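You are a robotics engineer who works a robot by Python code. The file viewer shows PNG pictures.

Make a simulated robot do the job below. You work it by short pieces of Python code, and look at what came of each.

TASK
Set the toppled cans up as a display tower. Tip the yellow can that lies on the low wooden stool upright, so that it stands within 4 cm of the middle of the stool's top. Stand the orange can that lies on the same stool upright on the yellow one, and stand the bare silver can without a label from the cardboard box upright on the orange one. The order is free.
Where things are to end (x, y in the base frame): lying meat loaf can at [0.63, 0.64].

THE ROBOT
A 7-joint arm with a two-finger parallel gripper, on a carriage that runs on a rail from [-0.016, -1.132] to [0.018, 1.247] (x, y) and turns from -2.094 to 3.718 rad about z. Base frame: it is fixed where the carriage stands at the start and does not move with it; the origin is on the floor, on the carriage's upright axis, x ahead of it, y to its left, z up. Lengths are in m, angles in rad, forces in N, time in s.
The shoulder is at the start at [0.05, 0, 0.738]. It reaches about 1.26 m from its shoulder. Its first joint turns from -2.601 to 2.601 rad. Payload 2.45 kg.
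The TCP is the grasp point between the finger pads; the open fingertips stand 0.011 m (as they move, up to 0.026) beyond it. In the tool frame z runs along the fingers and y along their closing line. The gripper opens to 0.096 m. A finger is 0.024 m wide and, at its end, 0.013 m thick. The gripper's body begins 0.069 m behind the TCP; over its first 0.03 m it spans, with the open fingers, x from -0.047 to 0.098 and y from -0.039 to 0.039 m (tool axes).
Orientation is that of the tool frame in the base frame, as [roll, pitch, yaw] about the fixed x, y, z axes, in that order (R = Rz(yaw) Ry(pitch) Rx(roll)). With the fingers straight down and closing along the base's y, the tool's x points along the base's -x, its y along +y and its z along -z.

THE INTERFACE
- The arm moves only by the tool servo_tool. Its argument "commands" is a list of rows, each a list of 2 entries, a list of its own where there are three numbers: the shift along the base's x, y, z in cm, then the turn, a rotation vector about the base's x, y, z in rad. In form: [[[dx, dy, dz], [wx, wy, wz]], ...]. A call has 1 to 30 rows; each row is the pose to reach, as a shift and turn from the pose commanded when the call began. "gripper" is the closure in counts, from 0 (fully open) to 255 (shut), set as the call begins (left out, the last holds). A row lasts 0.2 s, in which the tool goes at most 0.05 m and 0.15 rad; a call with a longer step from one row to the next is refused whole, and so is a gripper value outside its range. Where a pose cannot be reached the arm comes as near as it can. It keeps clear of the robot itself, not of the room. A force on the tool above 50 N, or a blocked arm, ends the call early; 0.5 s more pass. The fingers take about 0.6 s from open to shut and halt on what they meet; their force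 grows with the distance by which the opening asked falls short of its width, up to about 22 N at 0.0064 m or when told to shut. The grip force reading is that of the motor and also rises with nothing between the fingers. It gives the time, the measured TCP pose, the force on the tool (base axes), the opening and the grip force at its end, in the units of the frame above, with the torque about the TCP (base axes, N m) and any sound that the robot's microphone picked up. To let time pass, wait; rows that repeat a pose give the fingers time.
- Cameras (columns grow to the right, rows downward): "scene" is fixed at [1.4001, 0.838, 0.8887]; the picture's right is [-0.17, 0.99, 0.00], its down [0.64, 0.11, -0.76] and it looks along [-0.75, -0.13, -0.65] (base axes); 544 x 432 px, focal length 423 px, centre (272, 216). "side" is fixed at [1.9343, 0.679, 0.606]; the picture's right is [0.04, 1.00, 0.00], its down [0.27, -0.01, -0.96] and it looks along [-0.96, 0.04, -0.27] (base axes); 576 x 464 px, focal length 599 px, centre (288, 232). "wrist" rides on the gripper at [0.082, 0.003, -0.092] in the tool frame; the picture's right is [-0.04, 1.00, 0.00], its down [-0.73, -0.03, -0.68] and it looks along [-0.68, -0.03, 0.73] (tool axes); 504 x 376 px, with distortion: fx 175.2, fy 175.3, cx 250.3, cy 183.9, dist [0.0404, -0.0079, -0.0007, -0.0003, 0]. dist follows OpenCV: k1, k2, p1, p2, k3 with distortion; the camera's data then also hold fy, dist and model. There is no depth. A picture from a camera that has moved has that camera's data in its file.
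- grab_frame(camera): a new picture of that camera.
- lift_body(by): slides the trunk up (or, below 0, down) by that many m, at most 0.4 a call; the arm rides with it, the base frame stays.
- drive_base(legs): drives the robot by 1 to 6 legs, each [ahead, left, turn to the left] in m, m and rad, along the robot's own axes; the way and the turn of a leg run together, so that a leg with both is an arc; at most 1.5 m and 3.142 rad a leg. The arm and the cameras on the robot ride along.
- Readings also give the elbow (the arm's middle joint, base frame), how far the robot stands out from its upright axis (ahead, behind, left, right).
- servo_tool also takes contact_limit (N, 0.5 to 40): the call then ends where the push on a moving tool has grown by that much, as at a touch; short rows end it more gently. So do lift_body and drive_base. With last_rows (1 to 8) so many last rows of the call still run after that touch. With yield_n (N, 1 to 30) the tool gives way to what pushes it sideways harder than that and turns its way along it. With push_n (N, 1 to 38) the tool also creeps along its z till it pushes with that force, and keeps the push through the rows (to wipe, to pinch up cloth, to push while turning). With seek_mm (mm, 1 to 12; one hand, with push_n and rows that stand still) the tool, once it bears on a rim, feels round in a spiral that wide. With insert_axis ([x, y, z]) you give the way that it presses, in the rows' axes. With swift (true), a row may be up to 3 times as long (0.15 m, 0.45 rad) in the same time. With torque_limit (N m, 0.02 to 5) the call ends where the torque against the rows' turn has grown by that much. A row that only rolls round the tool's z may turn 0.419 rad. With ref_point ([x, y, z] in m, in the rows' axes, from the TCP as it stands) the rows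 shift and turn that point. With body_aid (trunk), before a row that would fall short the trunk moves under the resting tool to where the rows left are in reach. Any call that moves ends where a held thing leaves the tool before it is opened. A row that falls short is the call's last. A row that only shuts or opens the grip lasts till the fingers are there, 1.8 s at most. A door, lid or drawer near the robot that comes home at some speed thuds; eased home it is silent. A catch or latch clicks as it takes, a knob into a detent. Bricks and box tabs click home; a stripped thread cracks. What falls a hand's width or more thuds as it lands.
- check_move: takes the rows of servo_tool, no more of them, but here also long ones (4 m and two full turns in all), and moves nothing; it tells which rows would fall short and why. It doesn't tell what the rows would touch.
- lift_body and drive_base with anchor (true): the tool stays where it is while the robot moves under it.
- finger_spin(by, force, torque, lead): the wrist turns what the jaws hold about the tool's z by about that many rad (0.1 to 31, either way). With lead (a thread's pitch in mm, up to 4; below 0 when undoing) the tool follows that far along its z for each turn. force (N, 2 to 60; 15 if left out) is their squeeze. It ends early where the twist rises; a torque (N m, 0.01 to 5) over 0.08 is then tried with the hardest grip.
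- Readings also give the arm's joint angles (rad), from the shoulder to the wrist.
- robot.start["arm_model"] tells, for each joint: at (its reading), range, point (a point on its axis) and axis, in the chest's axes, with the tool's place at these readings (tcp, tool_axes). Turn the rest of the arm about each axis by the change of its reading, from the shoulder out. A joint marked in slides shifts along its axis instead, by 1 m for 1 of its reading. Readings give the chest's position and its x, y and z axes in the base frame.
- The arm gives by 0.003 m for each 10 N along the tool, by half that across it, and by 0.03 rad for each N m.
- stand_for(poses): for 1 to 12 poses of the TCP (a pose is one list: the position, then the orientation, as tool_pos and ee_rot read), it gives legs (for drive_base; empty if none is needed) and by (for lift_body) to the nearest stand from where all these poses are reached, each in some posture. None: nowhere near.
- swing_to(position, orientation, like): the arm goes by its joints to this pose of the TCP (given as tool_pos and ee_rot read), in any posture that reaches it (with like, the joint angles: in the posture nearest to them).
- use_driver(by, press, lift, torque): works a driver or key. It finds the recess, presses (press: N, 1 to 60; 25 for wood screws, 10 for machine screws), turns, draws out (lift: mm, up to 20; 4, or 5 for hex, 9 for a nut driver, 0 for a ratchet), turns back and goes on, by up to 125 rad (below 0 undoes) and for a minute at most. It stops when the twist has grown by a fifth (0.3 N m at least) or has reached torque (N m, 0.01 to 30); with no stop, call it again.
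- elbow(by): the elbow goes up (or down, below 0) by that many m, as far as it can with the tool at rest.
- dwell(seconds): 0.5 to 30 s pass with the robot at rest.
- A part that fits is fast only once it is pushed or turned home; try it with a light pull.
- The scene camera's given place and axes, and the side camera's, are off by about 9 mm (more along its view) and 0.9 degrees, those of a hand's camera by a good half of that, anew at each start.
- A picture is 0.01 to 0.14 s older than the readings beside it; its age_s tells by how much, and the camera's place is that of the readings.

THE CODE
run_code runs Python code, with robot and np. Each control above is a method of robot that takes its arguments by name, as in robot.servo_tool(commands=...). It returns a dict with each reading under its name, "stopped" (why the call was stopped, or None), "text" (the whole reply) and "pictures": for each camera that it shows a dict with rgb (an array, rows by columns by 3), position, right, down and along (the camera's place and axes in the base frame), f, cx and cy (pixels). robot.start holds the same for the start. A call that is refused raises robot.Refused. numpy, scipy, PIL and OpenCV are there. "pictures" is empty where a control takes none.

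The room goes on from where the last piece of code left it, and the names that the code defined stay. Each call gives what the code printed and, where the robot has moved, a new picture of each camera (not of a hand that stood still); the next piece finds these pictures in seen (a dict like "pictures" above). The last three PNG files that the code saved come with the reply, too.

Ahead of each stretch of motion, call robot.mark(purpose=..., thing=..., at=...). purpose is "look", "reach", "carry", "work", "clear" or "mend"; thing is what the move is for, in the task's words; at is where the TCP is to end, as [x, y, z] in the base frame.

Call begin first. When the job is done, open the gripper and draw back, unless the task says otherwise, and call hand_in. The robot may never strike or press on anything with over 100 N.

Request:
begin()

```text
The code runs in /workdir/runs/start0.
time: 0.0
tool_pos: [0.7148, 0.2625, 0.4584]
ee_rot: [-3.141, 0.001, 3.141]
force: [0.5, -0.4, -0.9]
torque: [0.01, -0.01, 0.0]
width: 0.0962
grip_force: 0.0
joint angles: [-0.375, 1.482, 0.122, 0.136, 0.0, -1.482, 0.375]
elbow: [0.6213, 0.2266, 0.6853]
trunk travel left (down, up): [-0.243, 0.467]
robot x, y, heading: [-0.0011, 0.001, -0.003]
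stands out: [0.763, 0.267, 1.459, 1.344]
chest position: [0.0004, -0.001, 0.7384]
chest axes: [[1.0, 0.0, 0.0], [0.0, 1.0, 0.0], [0.0, 0.0, 1.0]]
at 0 s; pictures: scene, wrist, side
```

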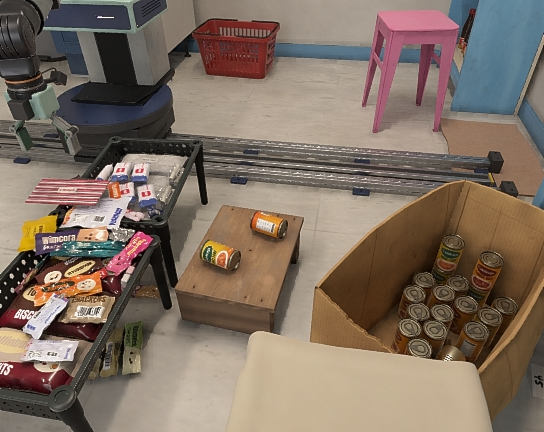

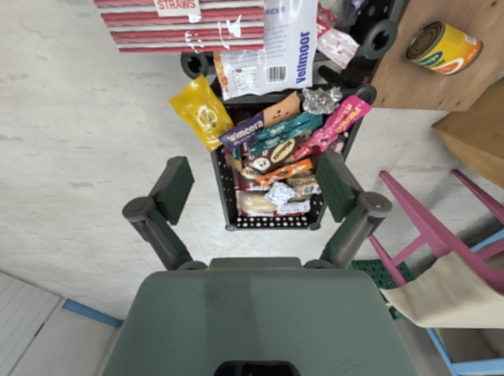

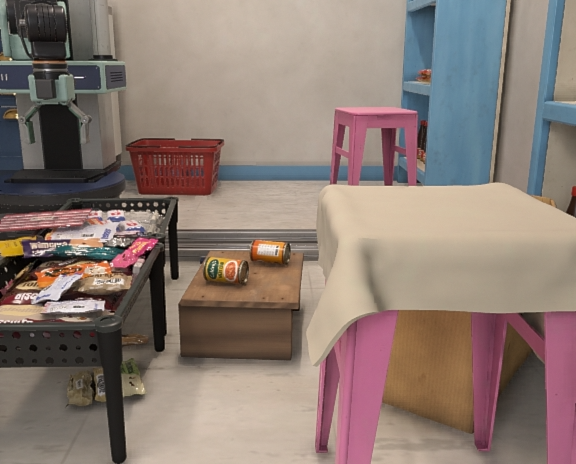

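```python
import json, cv2
from PIL import Image
S=robot.start
print(S.keys())
print(S['text'])
print(S['arm_model'])
for k,p in S['pictures'].items():
    print(k,{a:b for a,b in p.items() if a!='rgb'})
def save(rgb,name,box=None,s=3):
    im=Image.fromarray(np.asarray(rgb).astype(np.uint8))
    if box: im=im.crop(box)
    im=im.resize((int(im.width*s),int(im.height*s)),Image.BICUBIC); im.save(name)
P0=S['pictures']
save(P0['scene']['rgb'],'a.png',(160,180,330,350),6)
save(P0['scene']['rgb'],'b.png',(360,210,544,400),6)
save(P0['side']['rgb'],'c.png',(160,220,330,380),6)
```

```text
dict_keys(['stopped', 'text', 'time', 'tool_pos', 'ee_rot', 'force', 'torque', 'width', 'grip_force', 'joint angles', 'elbow', 'trunk travel left (down, up)', 'robot x, y, heading', 'stands out', 'chest position', 'chest axes', 'pictures', 'arm_model'])
time: 0.0
tool_pos: [0.7148, 0.2625, 0.4584]
ee_rot: [-3.141, 0.001, 3.141]
force: [0.5, -0.4, -0.9]
torque: [0.01, -0.01, 0.0]
width: 0.0962
grip_force: 0.0
joint angles: [-0.375, 1.482, 0.122, 0.136, 0.0, -1.482, 0.375]
elbow: [0.6213, 0.2266, 0.6853]
trunk travel left (down, up): [-0.243, 0.467]
robot x, y, heading: [-0.0011, 0.001, -0.003]
stands out: [0.763, 0.267, 1.459, 1.344]
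chest position: [0.0004, -0.001, 0.7384]
chest axes: [[1.0, 0.0, 0.0], [0.0, 1.0, 0.0], [0.0, 0.0, 1.0]]
{'at': [-0.37594, 1.48248, 0.12147, 0.13596, -0.00017, -1.48248, 0.37594], 'range': [[-2.56563, 2.56563], [0.66323, 2.40855], [0.0, 0.29671], [0.0, 0.29671], [-2.86234, 2.86234], [-2.00713, 2.00713], [-3.00197, 3.00197]], 'point': [[0.05, 0.0, -0.13], [0.05, 0.0, 0.0], [0.4776, 0.1687, -0.0407], [0.6221, 0.2258, -0.0545], [0.6221, 0.2258, -0.0545], [0.7148, 0.2623, -0.0633], [0.7148, 0.2623, -0.1283]], 'axis': [[0.0, 0.0, -1.0], [0.3671, -0.9302, 0.0], [0.9266, 0.3656, -0.0883], [0.9266, 0.3656, -0.0883], [0.9266, 0.3656, -0.0883], [0.3671, -0.9302, 0.0001], [0.0, -0.0001, -1.0]], 'slides': [False, False, True, True, False, False, False], 'tcp': [0.7148, 0.2623, -0.2799], 'tool_axes': [[-1.0, 0.0, 0.0], [0.0, 1.0, -0.0001], [0.0, -0.0001, -1.0]]}
scene {'position': array([1.4001, 0.838 , 0.8887]), 'right': array([-0.1687,  0.9857,  0.    ]), 'down': array([ 0.6415,  0.1098, -0.7593]), 'along': array([-0.7484, -0.1281, -0.6508]), 'f': 422.9, 'cx': 272.0, 'cy': 216.0, 'age_s': 0.053}
wrist {'position': array([0.6337, 0.2656, 0.5512]), 'right': array([3.920e-02, 9.992e-01, 7.000e-04]), 'down': array([ 0.734 , -0.0293,  0.6786]), 'along': array([ 0.6782, -0.0261, -0.7345]), 'f': 175.2, 'cx': 250.3, 'cy': 183.9, 'fy': 175.3, 'dist': array([ 0.0404, -0.0079, -0.0007, -0.0003,  0.    ]), 'model': 'radial', 'age_s': 0.043}
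side {'position': array([1.9343, 0.679 , 0.606 ]), 'right': array([0.0398, 0.9992, 0.    ]), 'down': array([ 0.2742, -0.0109, -0.9616]), 'along': array([-0.9608,  0.0382, -0.2745]), 'f': 599.2, 'cx': 288.0, 'cy': 232.0, 'age_s': 0.053}
at 0 s; pictures: a.png, b.png, c.png
```

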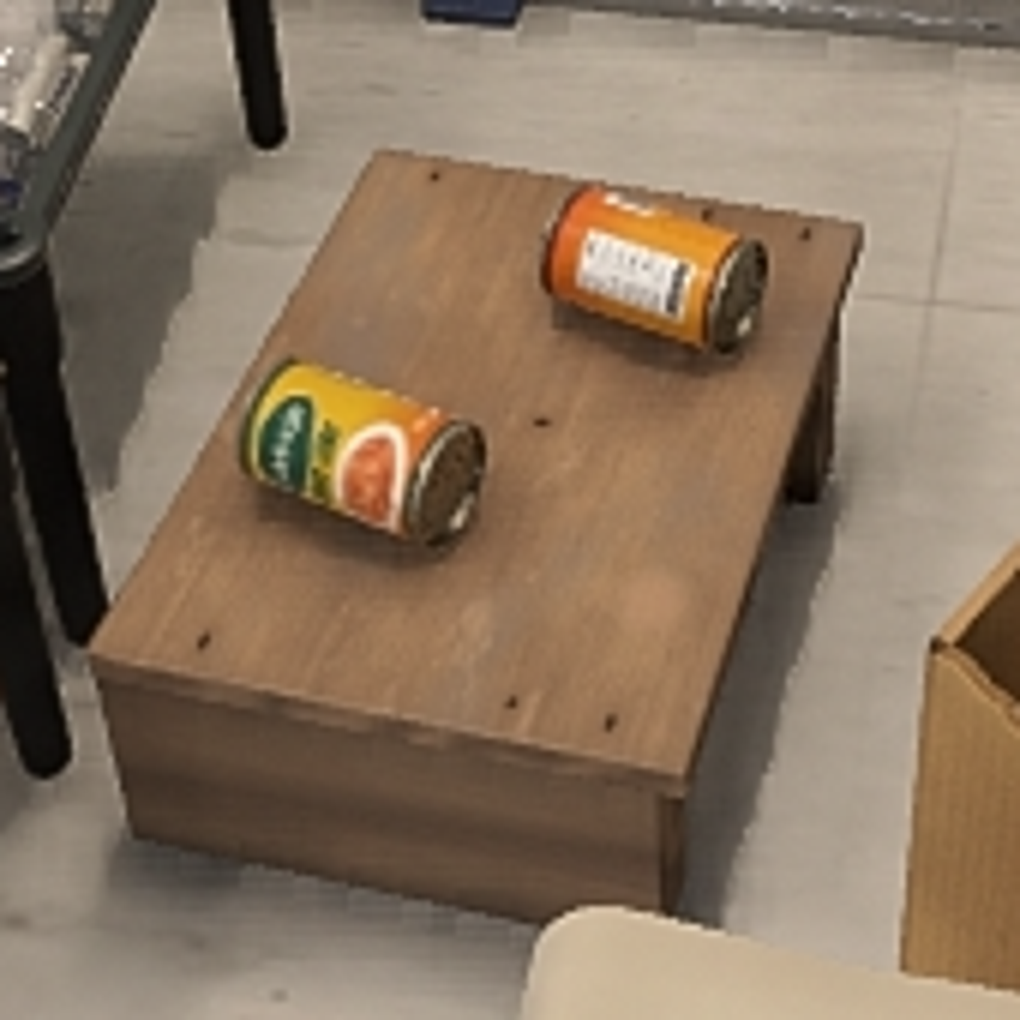

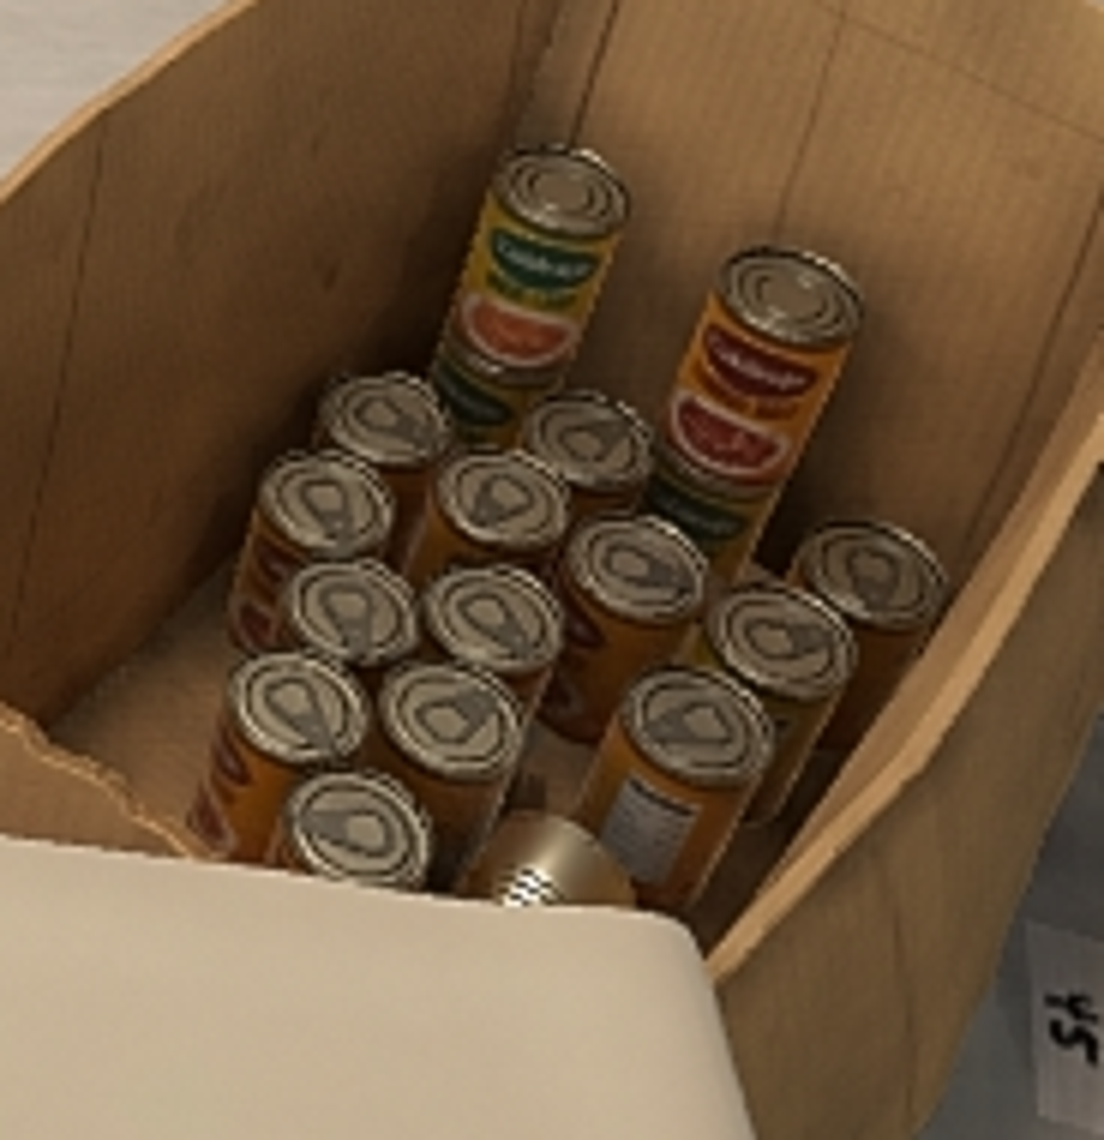

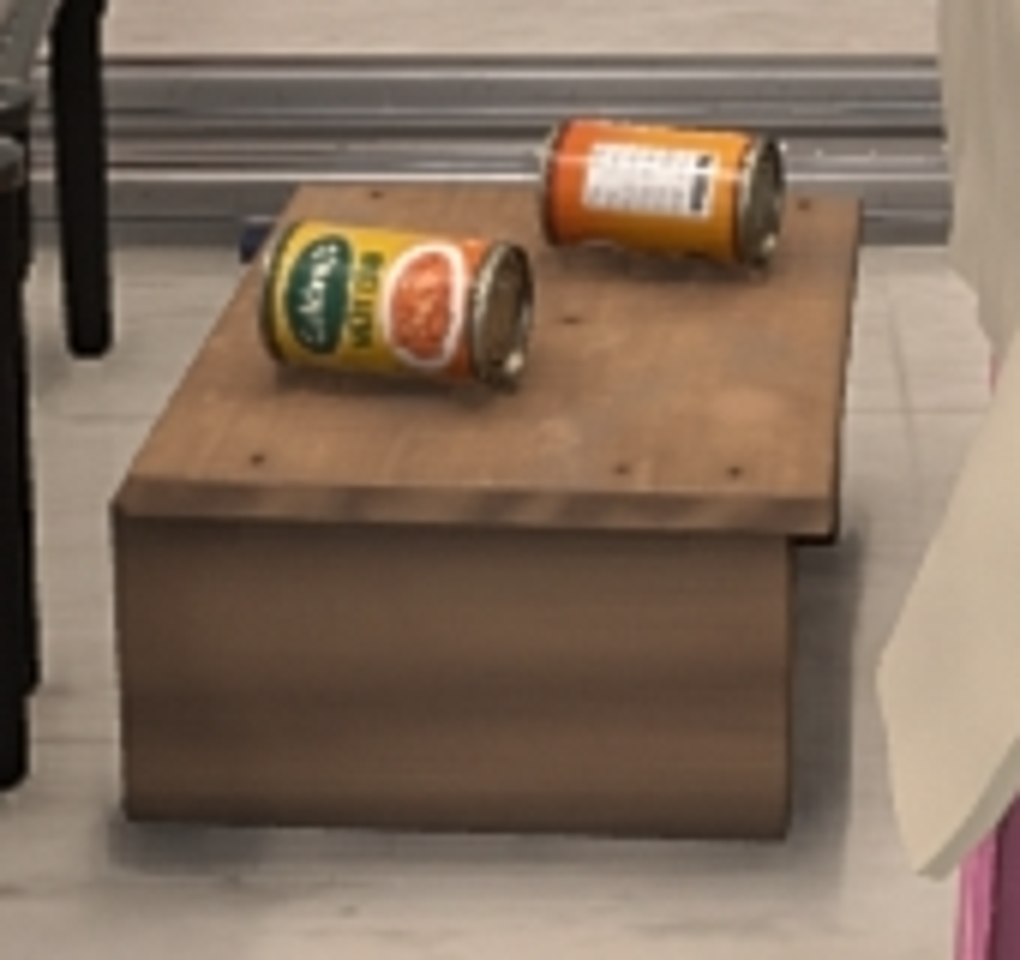

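```python
from scipy.spatial.transform import Rotation as Rot
from scipy.optimize import least_squares
np.set_printoptions(precision=4,suppress=True,linewidth=160)
def Kof(c): return np.array([[c['f'],0,c['cx']],[0,c.get('fy',c['f']),c['cy']],[0,0,1.]])
def ray(c,u,v):
    if 'dist' in c:
        x,y=cv2.undistortPoints(np.array([[[u,v]]],float),Kof(c),np.array(c['dist']))[0,0]
    else: x,y=(u-c['cx'])/c['f'],(v-c['cy'])/c['f']
    d=x*np.array(c['right'])+y*np.array(c['down'])+np.array(c['along'])
    return np.array(c['position']),d/np.linalg.norm(d)
def proj(c,P):
    P=np.atleast_2d(P)-np.array(c['position'])
    X=P@np.array([c['right'],c['down'],c['along']]).T
    x,y=X[:,0]/X[:,2],X[:,1]/X[:,2]
    if 'dist' in c:
        k1,k2,p1,p2,k3=c['dist']; r=x*x+y*y; g=1+k1*r+k2*r*r+k3*r**3
        x,y=x*g+2*p1*x*y+p2*(r+2*x*x),y*g+p1*(r+2*y*y)+2*p2*x*y
    return np.c_[c['f']*x+c['cx'],c.get('fy',c['f'])*y+c['cy']]
def onz(c,u,v,z):
    o,d=ray(c,u,v); return o+d*(z-o[2])/d[2]
def tri(*obs):
    A=np.zeros((3,3));b=np.zeros(3);L=[]
    for c,u,v in obs:
        o,d=ray(c,u,v);M=np.eye(3)-np.outer(d,d);A+=M;b+=M@o;L.append((M,o))
    p=np.linalg.solve(A,b)
    return p,[round(float(np.linalg.norm(M@(p-o))),4) for M,o in L]
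sc,sd,wr=P0['scene'],P0['side'],P0['wrist']
A=lambda x,y:(sc,160+x/6-.5,180+y/6-.5)
C=lambda x,y:(sd,160+x/6-.5,220+y/6-.5)
pairs={'farL':((376,150),(300,186)),'farR':((863,224),(861,199)),'nearL':((91,651),(128,478)),'nearR':((688,779),(832,497)),
'knot':((542,422),(571,319)),'n1':((204,640),(257,459)),'n2':((511,703),(622,469)),'n3':((611,722),(735,471)),'n4':((434,176),(376,194)),'n5':((806,234),(805,204)),
'yel end':((447,484),(502,314)),'or end':((738,296),(761,200)),'footL':((133,836),(127,818)),'rackfoot':((268,145),(90,354))}
for k,(a,b) in pairs.items(): print(k,*tri(A(*a),C(*b)))
print('tcp',proj(sc,S['tool_pos']),proj(sd,S['tool_pos']))
save(sc['rgb'],'a.png',None,2.5);save(sd['rgb'],'b.png',None,2.5);save(wr['rgb'],'c.png',None,2.5)
```

```text
farL [0.5345 0.5471 0.1594] [0.0045, 0.0045]
farR [0.5449 0.7736 0.1554] [0.0028, 0.0028]
nearL [0.8339 0.5168 0.1552] [0.0046, 0.0046]
nearR [0.8529 0.7455 0.1535] [0.0038, 0.0038]
knot [0.6914 0.6586 0.1576] [0.0037, 0.0037]
n1 [0.8234 0.5575 0.1571] [0.0043, 0.0043]
n2 [0.8323 0.6771 0.1558] [0.0035, 0.0035]
n3 [0.8343 0.7143 0.1554] [0.0036, 0.0036]
n4 [0.55   0.5786 0.1608] [0.0041, 0.0041]
n5 [0.559  0.75   0.1581] [0.0027, 0.0027]
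yel end [0.754  0.6358 0.1822] [0.0036, 0.0036]
or end [0.6313 0.7299 0.1833] [0.0031, 0.0031]
footL [0.8247 0.5102 0.0274] [0.0058, 0.0058]
rackfoot [0.3905 0.4373 0.034 ] [0.0066, 0.0066]
tcp [[ 51.6002 130.0755]] [[ 55.241  137.8777]]
at 0 s; pictures: a.png, b.png, c.png
```

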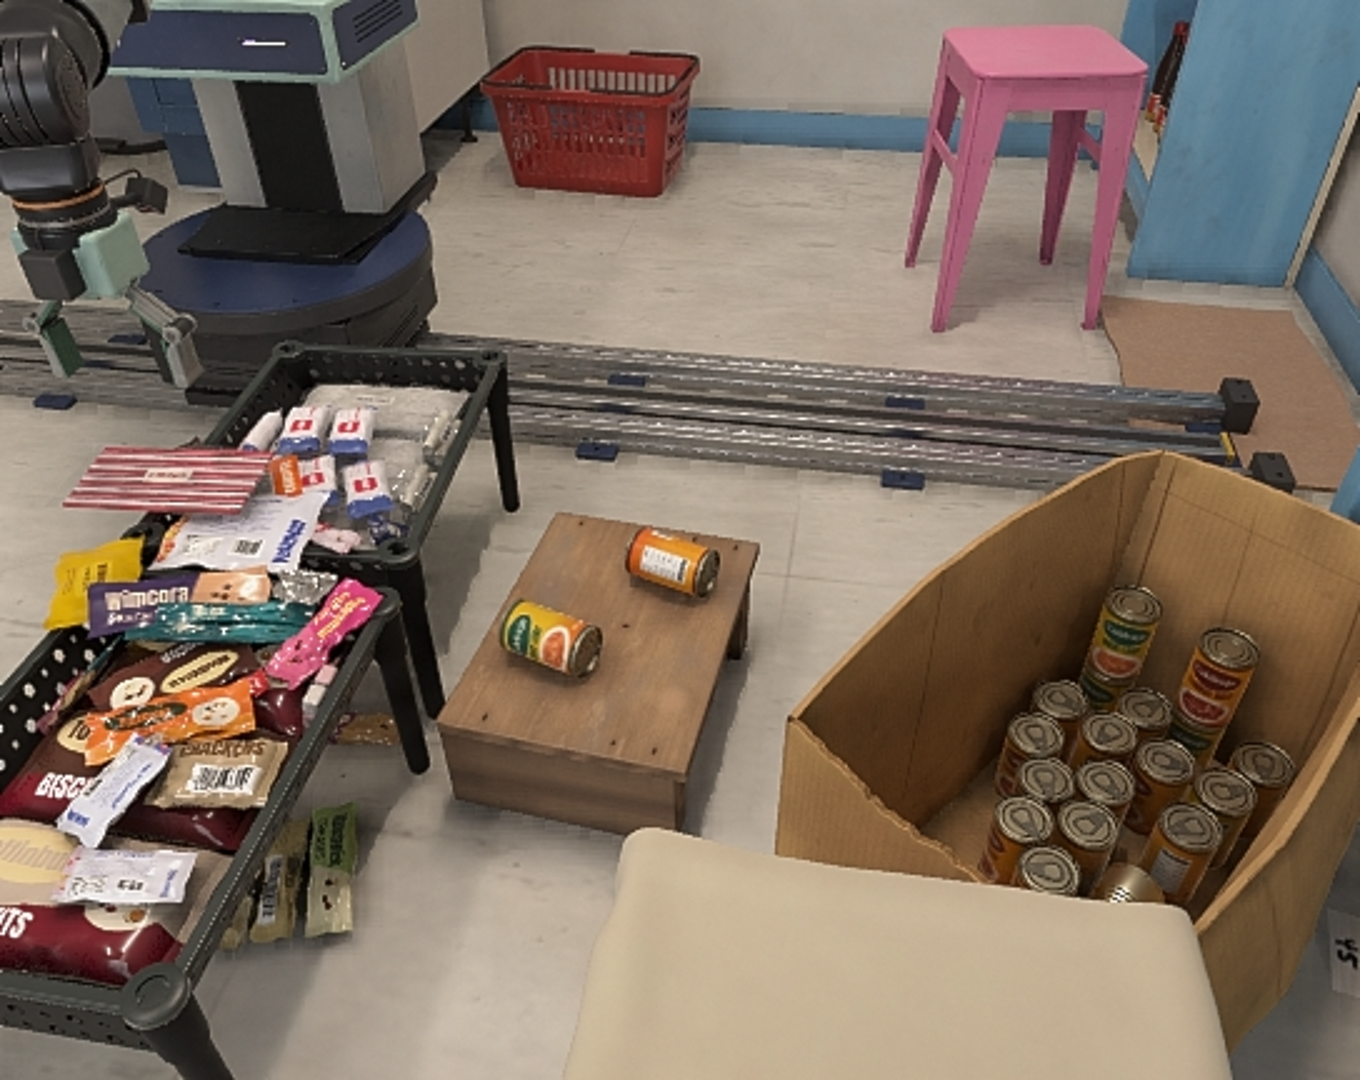

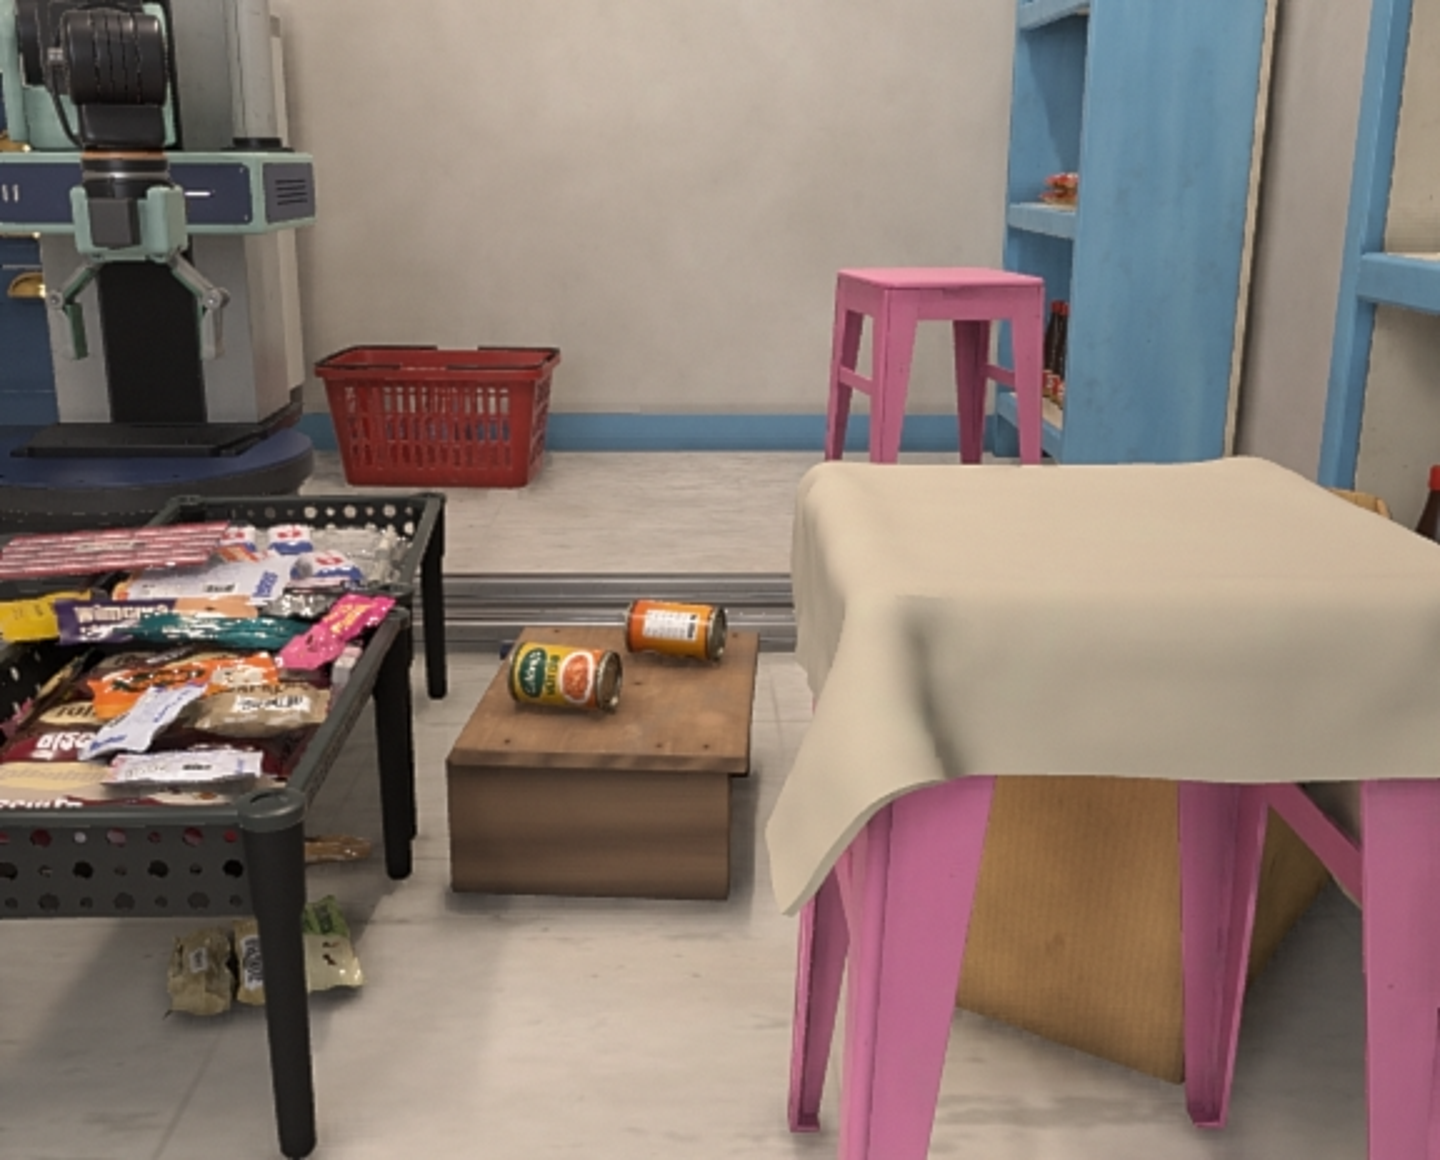

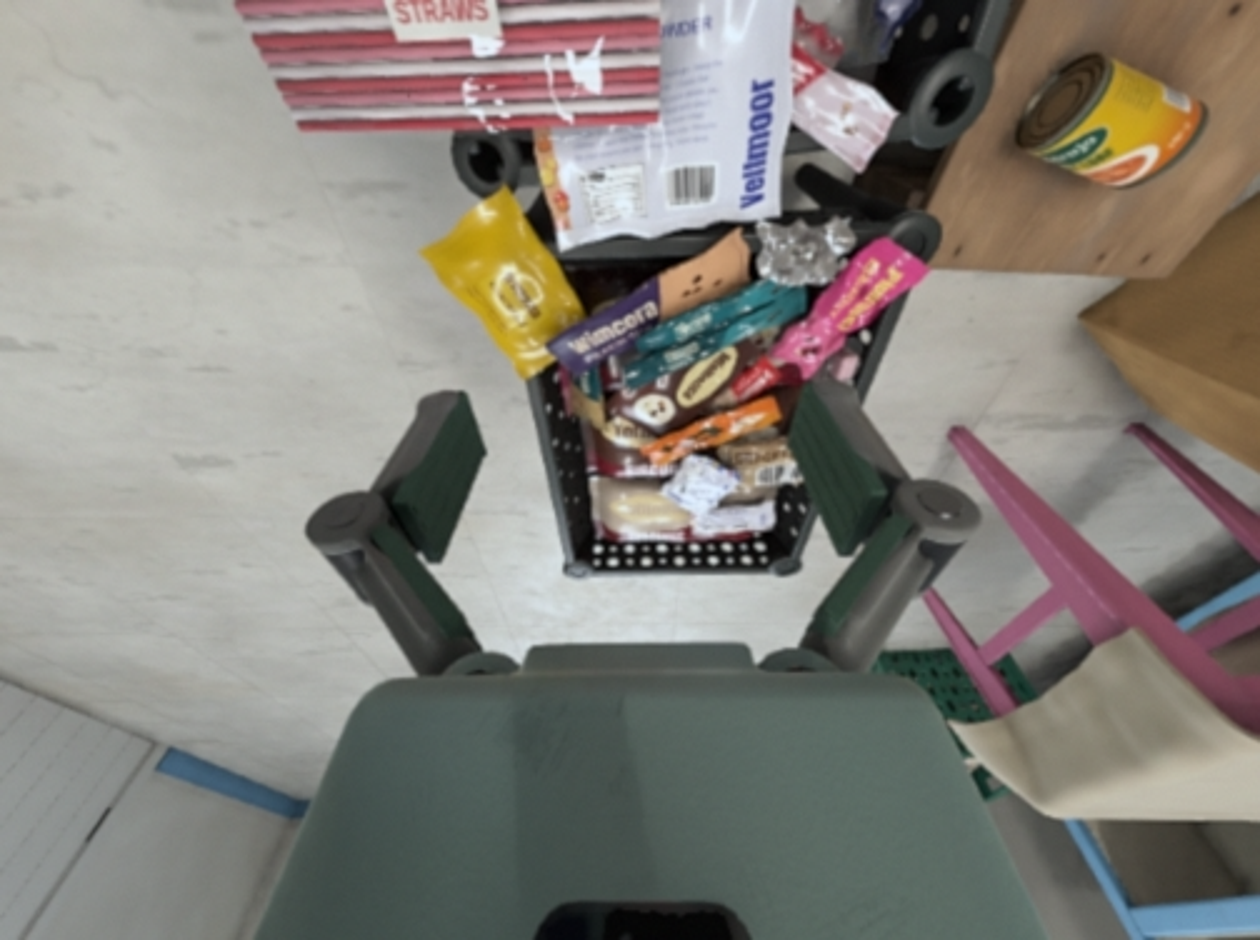

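```python
save(sc['rgb'],'a.png',(0,70,100,170),10);save(sd['rgb'],'b.png',(0,55,100,155),10);save(wr['rgb'],'c.png',(344,0,504,200),6)
```

```text
at 0 s; pictures: a.png, b.png, c.png
```

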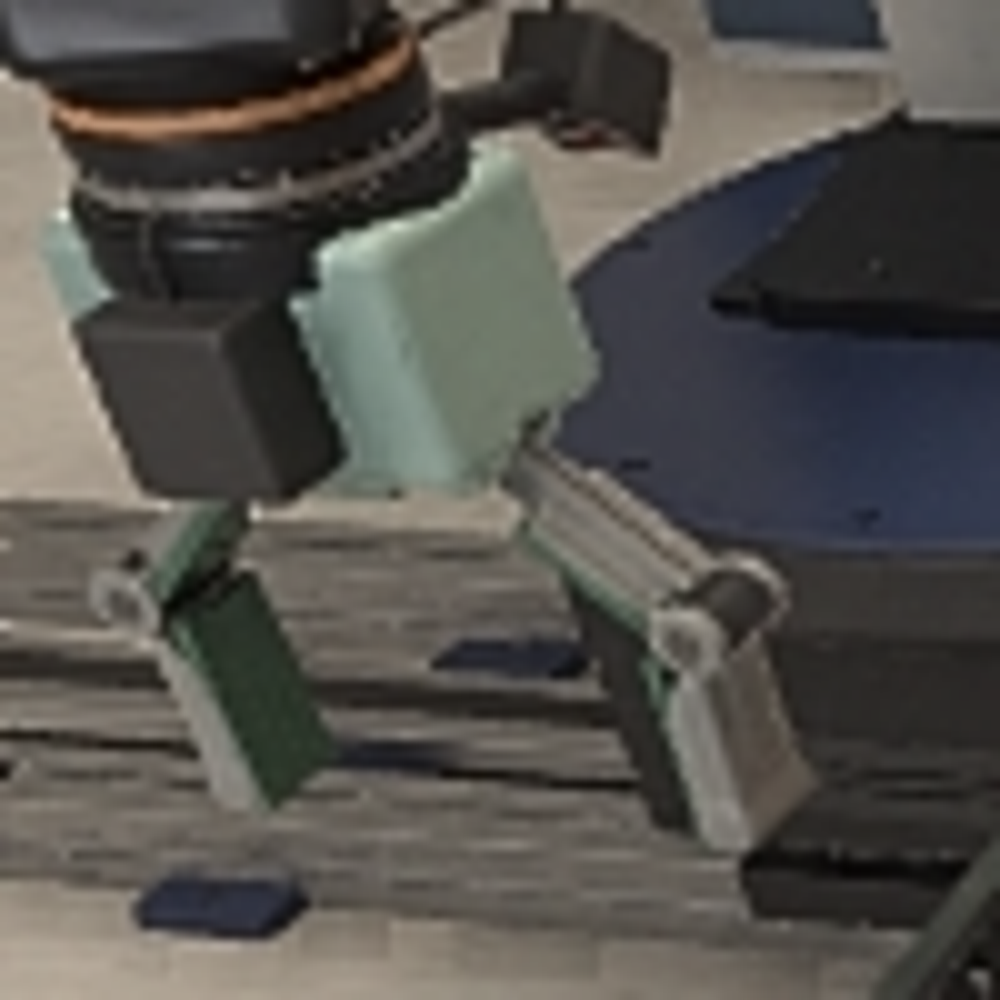

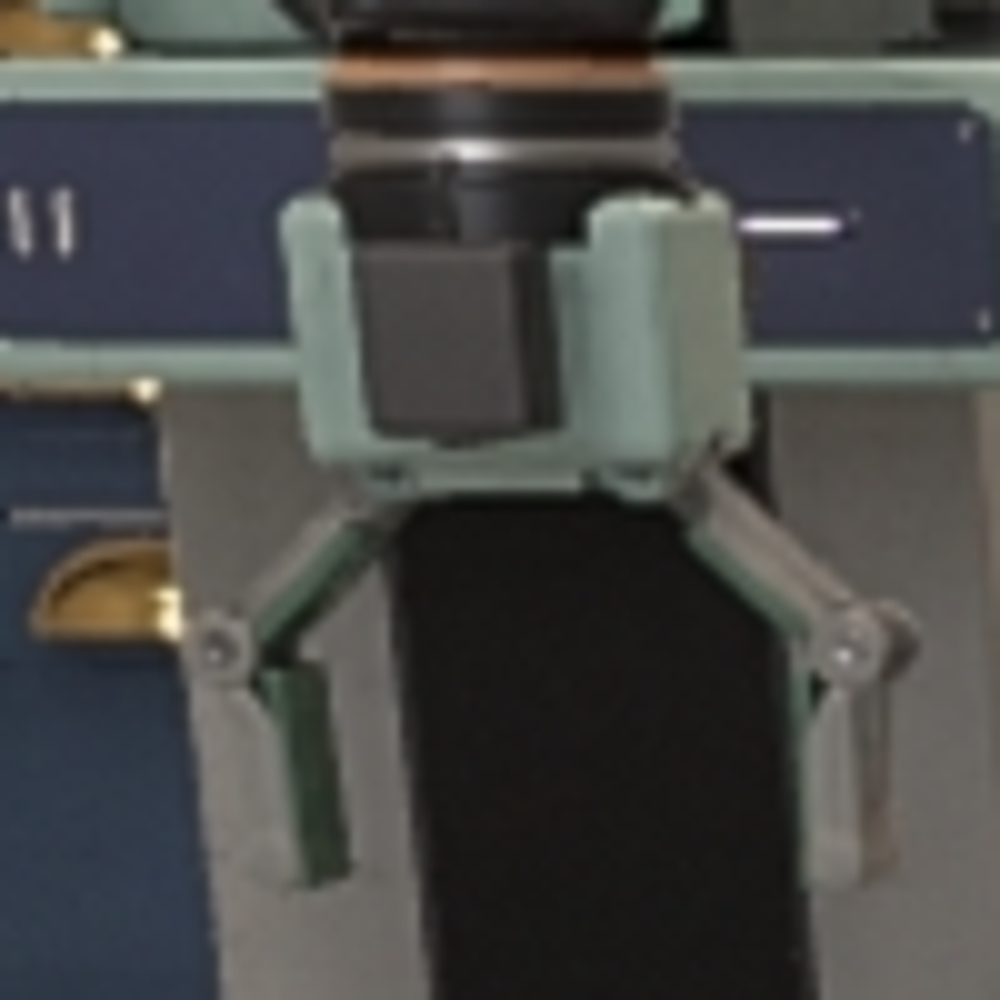

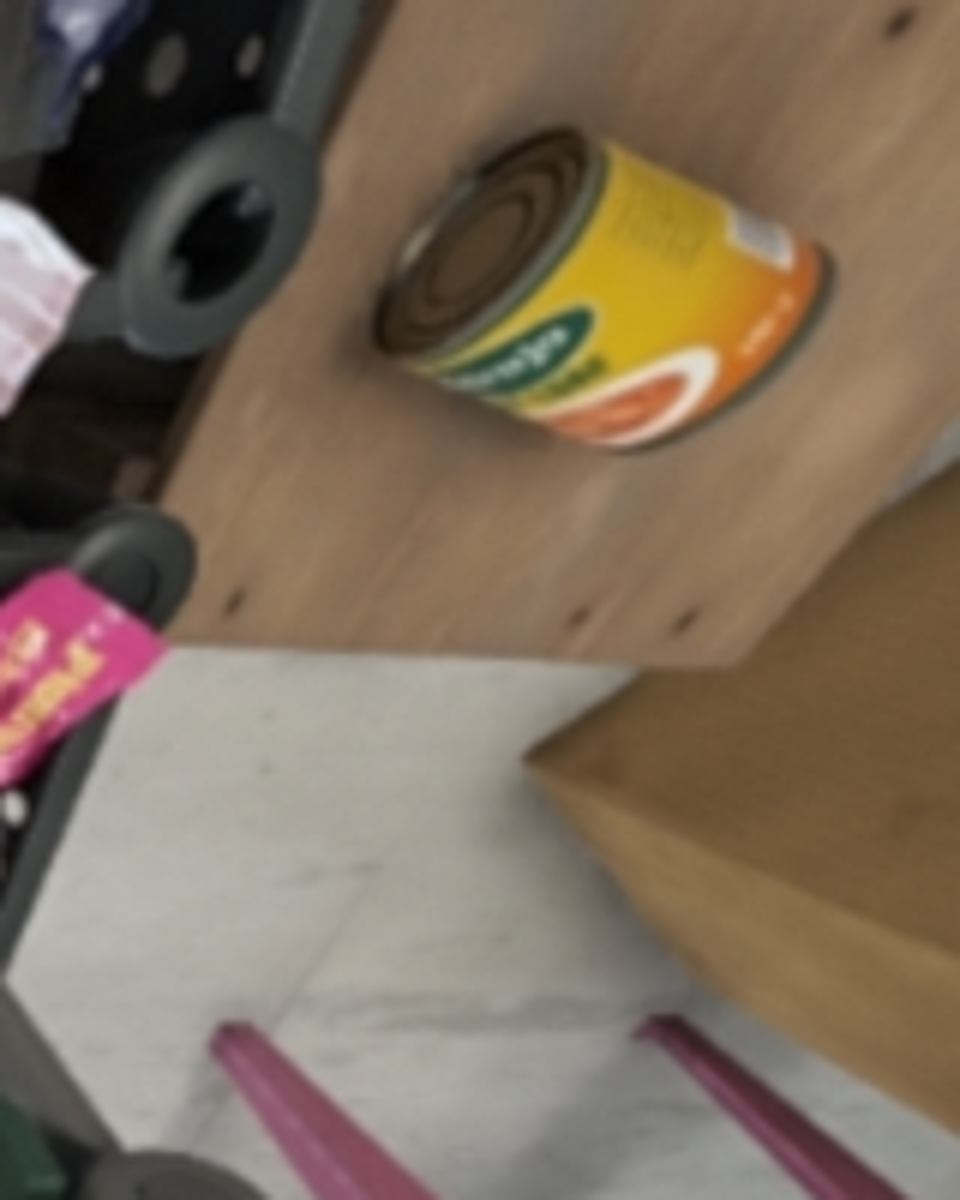

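```python
def adj(c,p):
    c=dict(c); M=np.array([c['right'],c['down'],c['along']]).T
    U,_,Vt=np.linalg.svd(M);M=U@Vt
    c['position']=np.array(c['position'])+M@p[:3]
    M=M@Rot.from_rotvec(p[3:6]).as_matrix()
    c['right'],c['down'],c['along']=M.T
    return c
def Rof(r): return Rot.from_euler('xyz',r['ee_rot']).as_matrix()
OBS=[] # (point name, cam name, cam dict, u, v, sigma)
def ob(n,cn,c,u,v,s=0.5): OBS.append((n,cn,c,u,v,s))
for k,(a,b) in pairs.items():
    s=0.3 if k[0] in 'kn' and not k.startswith('near') else 0.7
    ob(k,'scene',sc,160+a[0]/6,180+a[1]/6,s);ob(k,'side',sd,160+b[0]/6,220+b[1]/6,s)
for k,(x,y) in {'knot':(899,22),'n1':(236,601),'n2':(579,617),'n3':(685,621),'nearR':(738,666)}.items(): ob(k,'wrist',wr,344+x/6,y/6,0.4)
ex={'rackA':((396,548),(395,588),(948,97)),'rackB':((157,992),(272,800),(785,565)),'rackC':((492,356),(430,495),None),'rackD':((290,346),(185,498),None),
'rackfoot2':((420,771),(399,877),None),'baskL':((482,80),(316,366),None),'baskFR':((699,57),(560,350),None)}
for k,(a,b,w) in ex.items():
    ob(k,'scene',sc,a[0]/2.5,a[1]/2.5,1);ob(k,'side',sd,b[0]/2.5,b[1]/2.5,1)
    if w: ob(k,'wrist',wr,w[0]/2.5,w[1]/2.5,1)
TOBS=[] # tool features: (func(k)->tool pt, tcp, R, camname, cam, u,v,s)
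p0=np.array(S['tool_pos']);R0=Rof(S)
def tob(f,r,cn,c,u,v,s=.4): TOBS.append((f,np.array(r['tool_pos']),Rof(r),cn,c,u,v,s))
kn=lambda sx,sy:(lambda k:np.array([sx*k[0],sy*k[1],k[2]]))
tp=lambda sx,sy:(lambda k:np.array([sx*.0115,sy*.0481,.011]))
for f,(x,y),s in [(kn(-1,-1),(122,603),.4),(kn(-1,1),(686,641),.4),(tp(-1,-1),(276,808),.7),(tp(1,-1),(342,750),.7)]: tob(f,S,'scene',sc,x/10,70+y/10,s)
for f,(x,y),s in [(kn(-1,-1),(220,651),.4),(kn(-1,1),(848,650),.4),(tp(-1,-1),(307,887),.7),(tp(1,-1),(352,878),.7)]: tob(f,S,'side',sd,x/10,55+y/10,s)
for f,(x,y) in [(kn(1,-1),(342,520)),(kn(1,1),(940,508)),(tp(1,-1),(465,391)),(tp(-1,-1),(486,452)),(tp(1,1),(808,380)),(tp(-1,1),(788,440))]: tob(f,S,'wrist',wr,x/2.5,y/2.5,1.5)
TOP=['farL','farR','nearL','nearR','knot','n1','n2','n3','n4','n5','n6'];FLOOR=['footL','rackfoot','rackfoot2']
CI={'scene':0,'side':1,'wrist':2}
def BA(center_prior=True,verbose=True):
    global CAL,PT,HS,KN
    names=sorted({o[0] for o in OBS})
    init=[tri(*[(o[2],o[3],o[4]) for o in OBS if o[0]==n])[0] for n in names]
    x0=np.r_[np.zeros(18),.013,.064,-.037,.14,np.ravel(init)]
    def res(x):
        cal=x[:18].reshape(3,6);k=x[18:21];h=x[21];P=dict(zip(names,x[22:].reshape(-1,3)))
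        r=[]
        for i,sg in enumerate([1,1,.55]): r+=list(cal[i]/(sg*np.array([.005,.005,.008,.009,.009,.009])))
        cache={}
        def cc(cn,c):
            if id(c) not in cache: cache[id(c)]=adj(c,cal[CI[cn]])
            return cache[id(c)]
        for n,cn,c,u,v,s in OBS: r+=list((proj(cc(cn,c),P[n])[0]-[u,v])/s)
        for f,p,R,cn,c,u,v,s in TOBS: r+=list((proj(cc(cn,c),p+R@f(k))[0]-[u,v])/s)
        for n in TOP:
            if n in P: r.append((P[n][2]-h)/.0007)
        for n in FLOOR: r.append(P[n][2]/.004)
        r.append((k[0]-.014)/.002)
        if center_prior: r+=list((np.mean([P[n] for n in TOP[:4]],0)[:2]-[.63,.64])/.005)
        return np.array(r)
    s=least_squares(res,x0,loss='soft_l1',f_scale=2.)
    x=s.x;CAL=x[:18].reshape(3,6);KN=x[18:21];HS=x[21];PT=dict(zip(names,x[22:].reshape(-1,3)))
    if verbose:
        print('cost',s.cost,len(s.fun),'max',np.abs(s.fun).max());print(CAL,KN,HS)
        for n in names: print(n,PT[n])
        print('centre',np.mean([PT[n] for n in TOP[:4]],0))
    return s
s=BA(False)
def cam(pics,n): return adj(pics[n],CAL[CI[n]])
```

```text
cost 15.497794734469348 158 max 2.3365672480078947
[[ 0.0045 -0.0045 -0.0006  0.021  -0.0012  0.0154]
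 [-0.0034 -0.0001 -0.0017  0.0013  0.0009 -0.0049]
 [-0.0023  0.0013 -0.0015 -0.0014 -0.0015 -0.0016]] [ 0.0119  0.0608 -0.0359] 0.13999598352351547
baskFR [-1.0744  0.4762  0.2298]
baskL [-0.8641  0.0401  0.2264]
farL [0.4655 0.536  0.1399]
farR [0.4876 0.7746 0.1399]
footL [0.7737 0.4966 0.0021]
knot [0.6382 0.6535 0.14  ]
n1 [0.7776 0.5477 0.1402]
n2 [0.7903 0.6728 0.1402]
n3 [0.7938 0.7114 0.1403]
n4 [0.4806 0.569  0.1401]
n5 [0.498  0.7498 0.14  ]
nearL [0.7898 0.5054 0.1398]
nearR [0.8126 0.744  0.1395]
or end [0.5761 0.7286 0.1671]
rackA [0.6638 0.4375 0.2385]
rackB [1.1139 0.4457 0.2389]
rackC [0.2926 0.4186 0.2399]
rackD [0.298  0.1518 0.2377]
rackfoot [0.2963 0.4165 0.0008]
rackfoot2 [0.7444 0.4467 0.0007]
yel end [0.7054 0.6297 0.1664]
centre [0.6388 0.64   0.1398]
at 0 s; pictures: none, as the robot has not moved
```

```python
s=BA(True,False);print(CAL,HS,np.mean([PT[n] for n in TOP[:4]],0))
SC,SD,WR=cam(P0,'scene'),cam(P0,'side'),cam(P0,'wrist')
def basis(a):
    a=np.array(a,float);a/=np.linalg.norm(a)
    e=np.cross(a,[0,0,1.]) if abs(a[2])<.9 else np.cross(a,[1.,0,0]); e/=np.linalg.norm(e)
    return a,e,np.cross(a,e)
def circ(c,a,r,n=72):
    a,e,f=basis(a);t=np.linspace(0,2*np.pi,n,endpoint=False)
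    return np.array(c)+r*(np.outer(np.cos(t),e)+np.outer(np.sin(t),f))
def cylpts(c,a,r,h):
    a=np.array(a,float)/np.linalg.norm(a)
    return circ(c+a*h/2,a,r),circ(c-a*h/2,a,r)
def sil(cm,c,a,r,h):
    return cv2.convexHull(proj(cm,np.vstack(cylpts(c,a,r,h))).astype(np.float32))[:,0]
def pdist(poly,pts):
    a=poly;b=np.roll(poly,-1,0);d=b-a;out=[]
    for p in pts:
        t=np.clip(((p-a)*d).sum(1)/((d*d).sum(1)+1e-12),0,1);q=a+t[:,None]*d;D=np.linalg.norm(q-p,axis=1);i=D.argmin()
        sg=-1 if cv2.pointPolygonTest(poly.astype(np.float32),(float(p[0]),float(p[1])),False)>0 else 1
        out.append(sg*D[i])
    return np.array(out)
from scipy.spatial import ConvexHull
def sil(cm,c,a,r,h):
    q=proj(cm,np.vstack(cylpts(c,a,r,h)));return q[ConvexHull(q).vertices]
def over(cm,name,box,s,cyls=(),pts=(),lines=(),gain=1):
    im=Image.fromarray(np.clip(np.asarray(cm['rgb'])*float(gain),0,255).astype(np.uint8)).crop(box);im=np.array(im.resize((int(im.width*s),int(im.height*s)),Image.BICUBIC))
    T=lambda q:np.round(((q-np.array(box[:2]))*s-.5)*16).astype(np.int32)
    for c,a,r,h in cyls:
        for ring in cylpts(np.array(c),a,r,h): cv2.polylines(im,[T(proj(cm,ring))],True,(0,255,255),1,cv2.LINE_AA,4)
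        cv2.polylines(im,[T(sil(cm,np.array(c),a,r,h))],True,(0,255,255),1,cv2.LINE_AA,4)
    for l in lines: cv2.polylines(im,[T(proj(cm,np.array(l)))],False,(255,0,255),1,cv2.LINE_AA,4)
    for p in pts: cv2.circle(im,tuple(int(v) for v in T(proj(cm,p))[0]),48,(255,0,0),1,cv2.LINE_AA,4)
    Image.fromarray(im).save(name)
def px(l,o,s): return np.array(l,float)/s+o
Y=[(SC,px([(240,437),(255,388),(288,359),(380,390),(465,419),(488,455),(474,510),(432,548),(340,515),(255,478)],(160,180),6)),
   (SD,px([(259,310),(270,255),(300,221),(400,230),(510,240),(535,290),(527,350),(498,390),(390,377),(280,364)],(160,220),6)),
   (WR,px([(374,325),(410,240),(480,165),(560,126),(700,191),(835,275),(770,380),(640,453),(500,408)],(344,0),6))]
O=[(SC,px([(541,265),(555,212),(590,184),(670,209),(750,237),(769,268),(755,325),(722,355),(640,327),(555,296)],(160,180),6)),
   (SD,px([(540,190),(548,140),(570,119),(670,125),(765,132),(786,180),(779,235),(757,267),(660,256),(560,246)],(160,220),6))]
def fitlying(D,x0):
    def res(x):
        c=np.array([x[0],x[1],HS+x[3]]);a=[np.cos(x[2]),np.sin(x[2]),0]
        return np.concatenate([pdist(sil(cm,c,a,x[3],x[4]),p) for cm,p in D])
    s=least_squares(res,x0,x_scale=[1,1,20,1,1]);print(s.x,np.degrees(s.x[2]),s.fun.std());x=s.x
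    return np.array([x[0],x[1],HS+x[3]]),np.array([np.cos(x[2]),np.sin(x[2]),0]),x[3],x[4]
cy_=fitlying(Y,[.69,.59,-1.9,.027,.085]);co_=fitlying(O,[.56,.69,1.2,.027,.085])
over(SC,'a.png',(160,180,330,350),6,[cy_,co_]);over(WR,'c.png',(344,0,504,200),6,[cy_])
B=lambda x,y,z:onz(SC,360+x/6,210+y/6,z)
for p in [(385,418),(588,440),(325,503),(502,497),(637,568),(872,572),(352,611),(492,618),(780,640),(297,707),(452,720),(698,724),(356,830)]: print(p,B(*p,.09))
print('width',np.linalg.norm(B(228,700,.09)-B(368,712,.09)))
print('silver',B(545,810,.055),B(530,900,.06))
for z in (.25,.3,.35): print(z,[onz(SC,x/2.5,y/2.5,z) for x,y in [(790,718),(1160,452),(1195,930)]])
print('box floor corners',onz(WR,344+524/6,760/6,0),onz(SD,1182/2.5,1082/2.5,0),B(50,730,0.005))
print('cloth',tri((SC,640/2.5,830/2.5),(SD,820/2.5,462/2.5)),tri((SC,1180/2.5,908/2.5),(SD,1250/2.5,458/2.5)))
```

```text
[[ 0.0042 -0.0042 -0.0004  0.0221 -0.0008  0.0143]
 [-0.0028  0.0003 -0.0013  0.0018  0.0004 -0.0053]
 [-0.0025  0.0014 -0.0016 -0.0001 -0.0007 -0.0026]] 0.13990936047797886 [0.6372 0.64   0.1397]
[ 0.6916  0.5914 -1.9035  0.0261  0.0862] -109.06395092689235 0.2959108672113971
[0.5606 0.69   1.2446 0.0265 0.0866] 71.30892957407943 0.19915095059266033
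(385, 418) [0.6255 1.0948 0.09  ]
(588, 440) [0.6255 1.1763 0.09  ]
(325, 503) [0.6764 1.0657 0.09  ]
(502, 497) [0.6624 1.1367 0.09  ]
(637, 568) [0.6918 1.1836 0.09  ]
(872, 572) [0.68   1.2741 0.09  ]
(352, 611) [0.7303 1.0709 0.09  ]
(492, 618) [0.7256 1.1239 0.09  ]
(780, 640) [0.7197 1.231  0.09  ]
(297, 707) [0.7792 1.0459 0.09  ]
(452, 720) [0.7764 1.1024 0.09  ]
(698, 724) [0.7643 1.1922 0.09  ]
(356, 830) [0.83   1.0622 0.09  ]
width 0.05132851720912574
silver [0.7856 1.1429 0.055 ] [0.8291 1.1296 0.06  ]
0.25 [array([0.8319, 0.831 , 0.25  ]), array([0.4056, 1.1873, 0.25  ]), array([0.9741, 1.1083, 0.25  ])]
0.3 [array([0.8759, 0.8318, 0.3   ]), array([0.4828, 1.1604, 0.3   ]), array([1.007 , 1.0876, 0.3   ])]
0.35 [array([0.9199, 0.8327, 0.35  ]), array([0.56  , 1.1335, 0.35  ]), array([1.0399, 1.0668, 0.35  ])]
box floor corners [0.9161 0.8341 0.    ] [1.0593 1.0284 0.    ] [0.7407 0.9664 0.005 ]
cloth (array([1.0821, 0.7664, 0.4355]), [0.0019, 0.0019]) (array([1.0862, 1.023 , 0.4377]), [0.0029, 0.0029])
at 0 s; pictures: a.png, c.png
```

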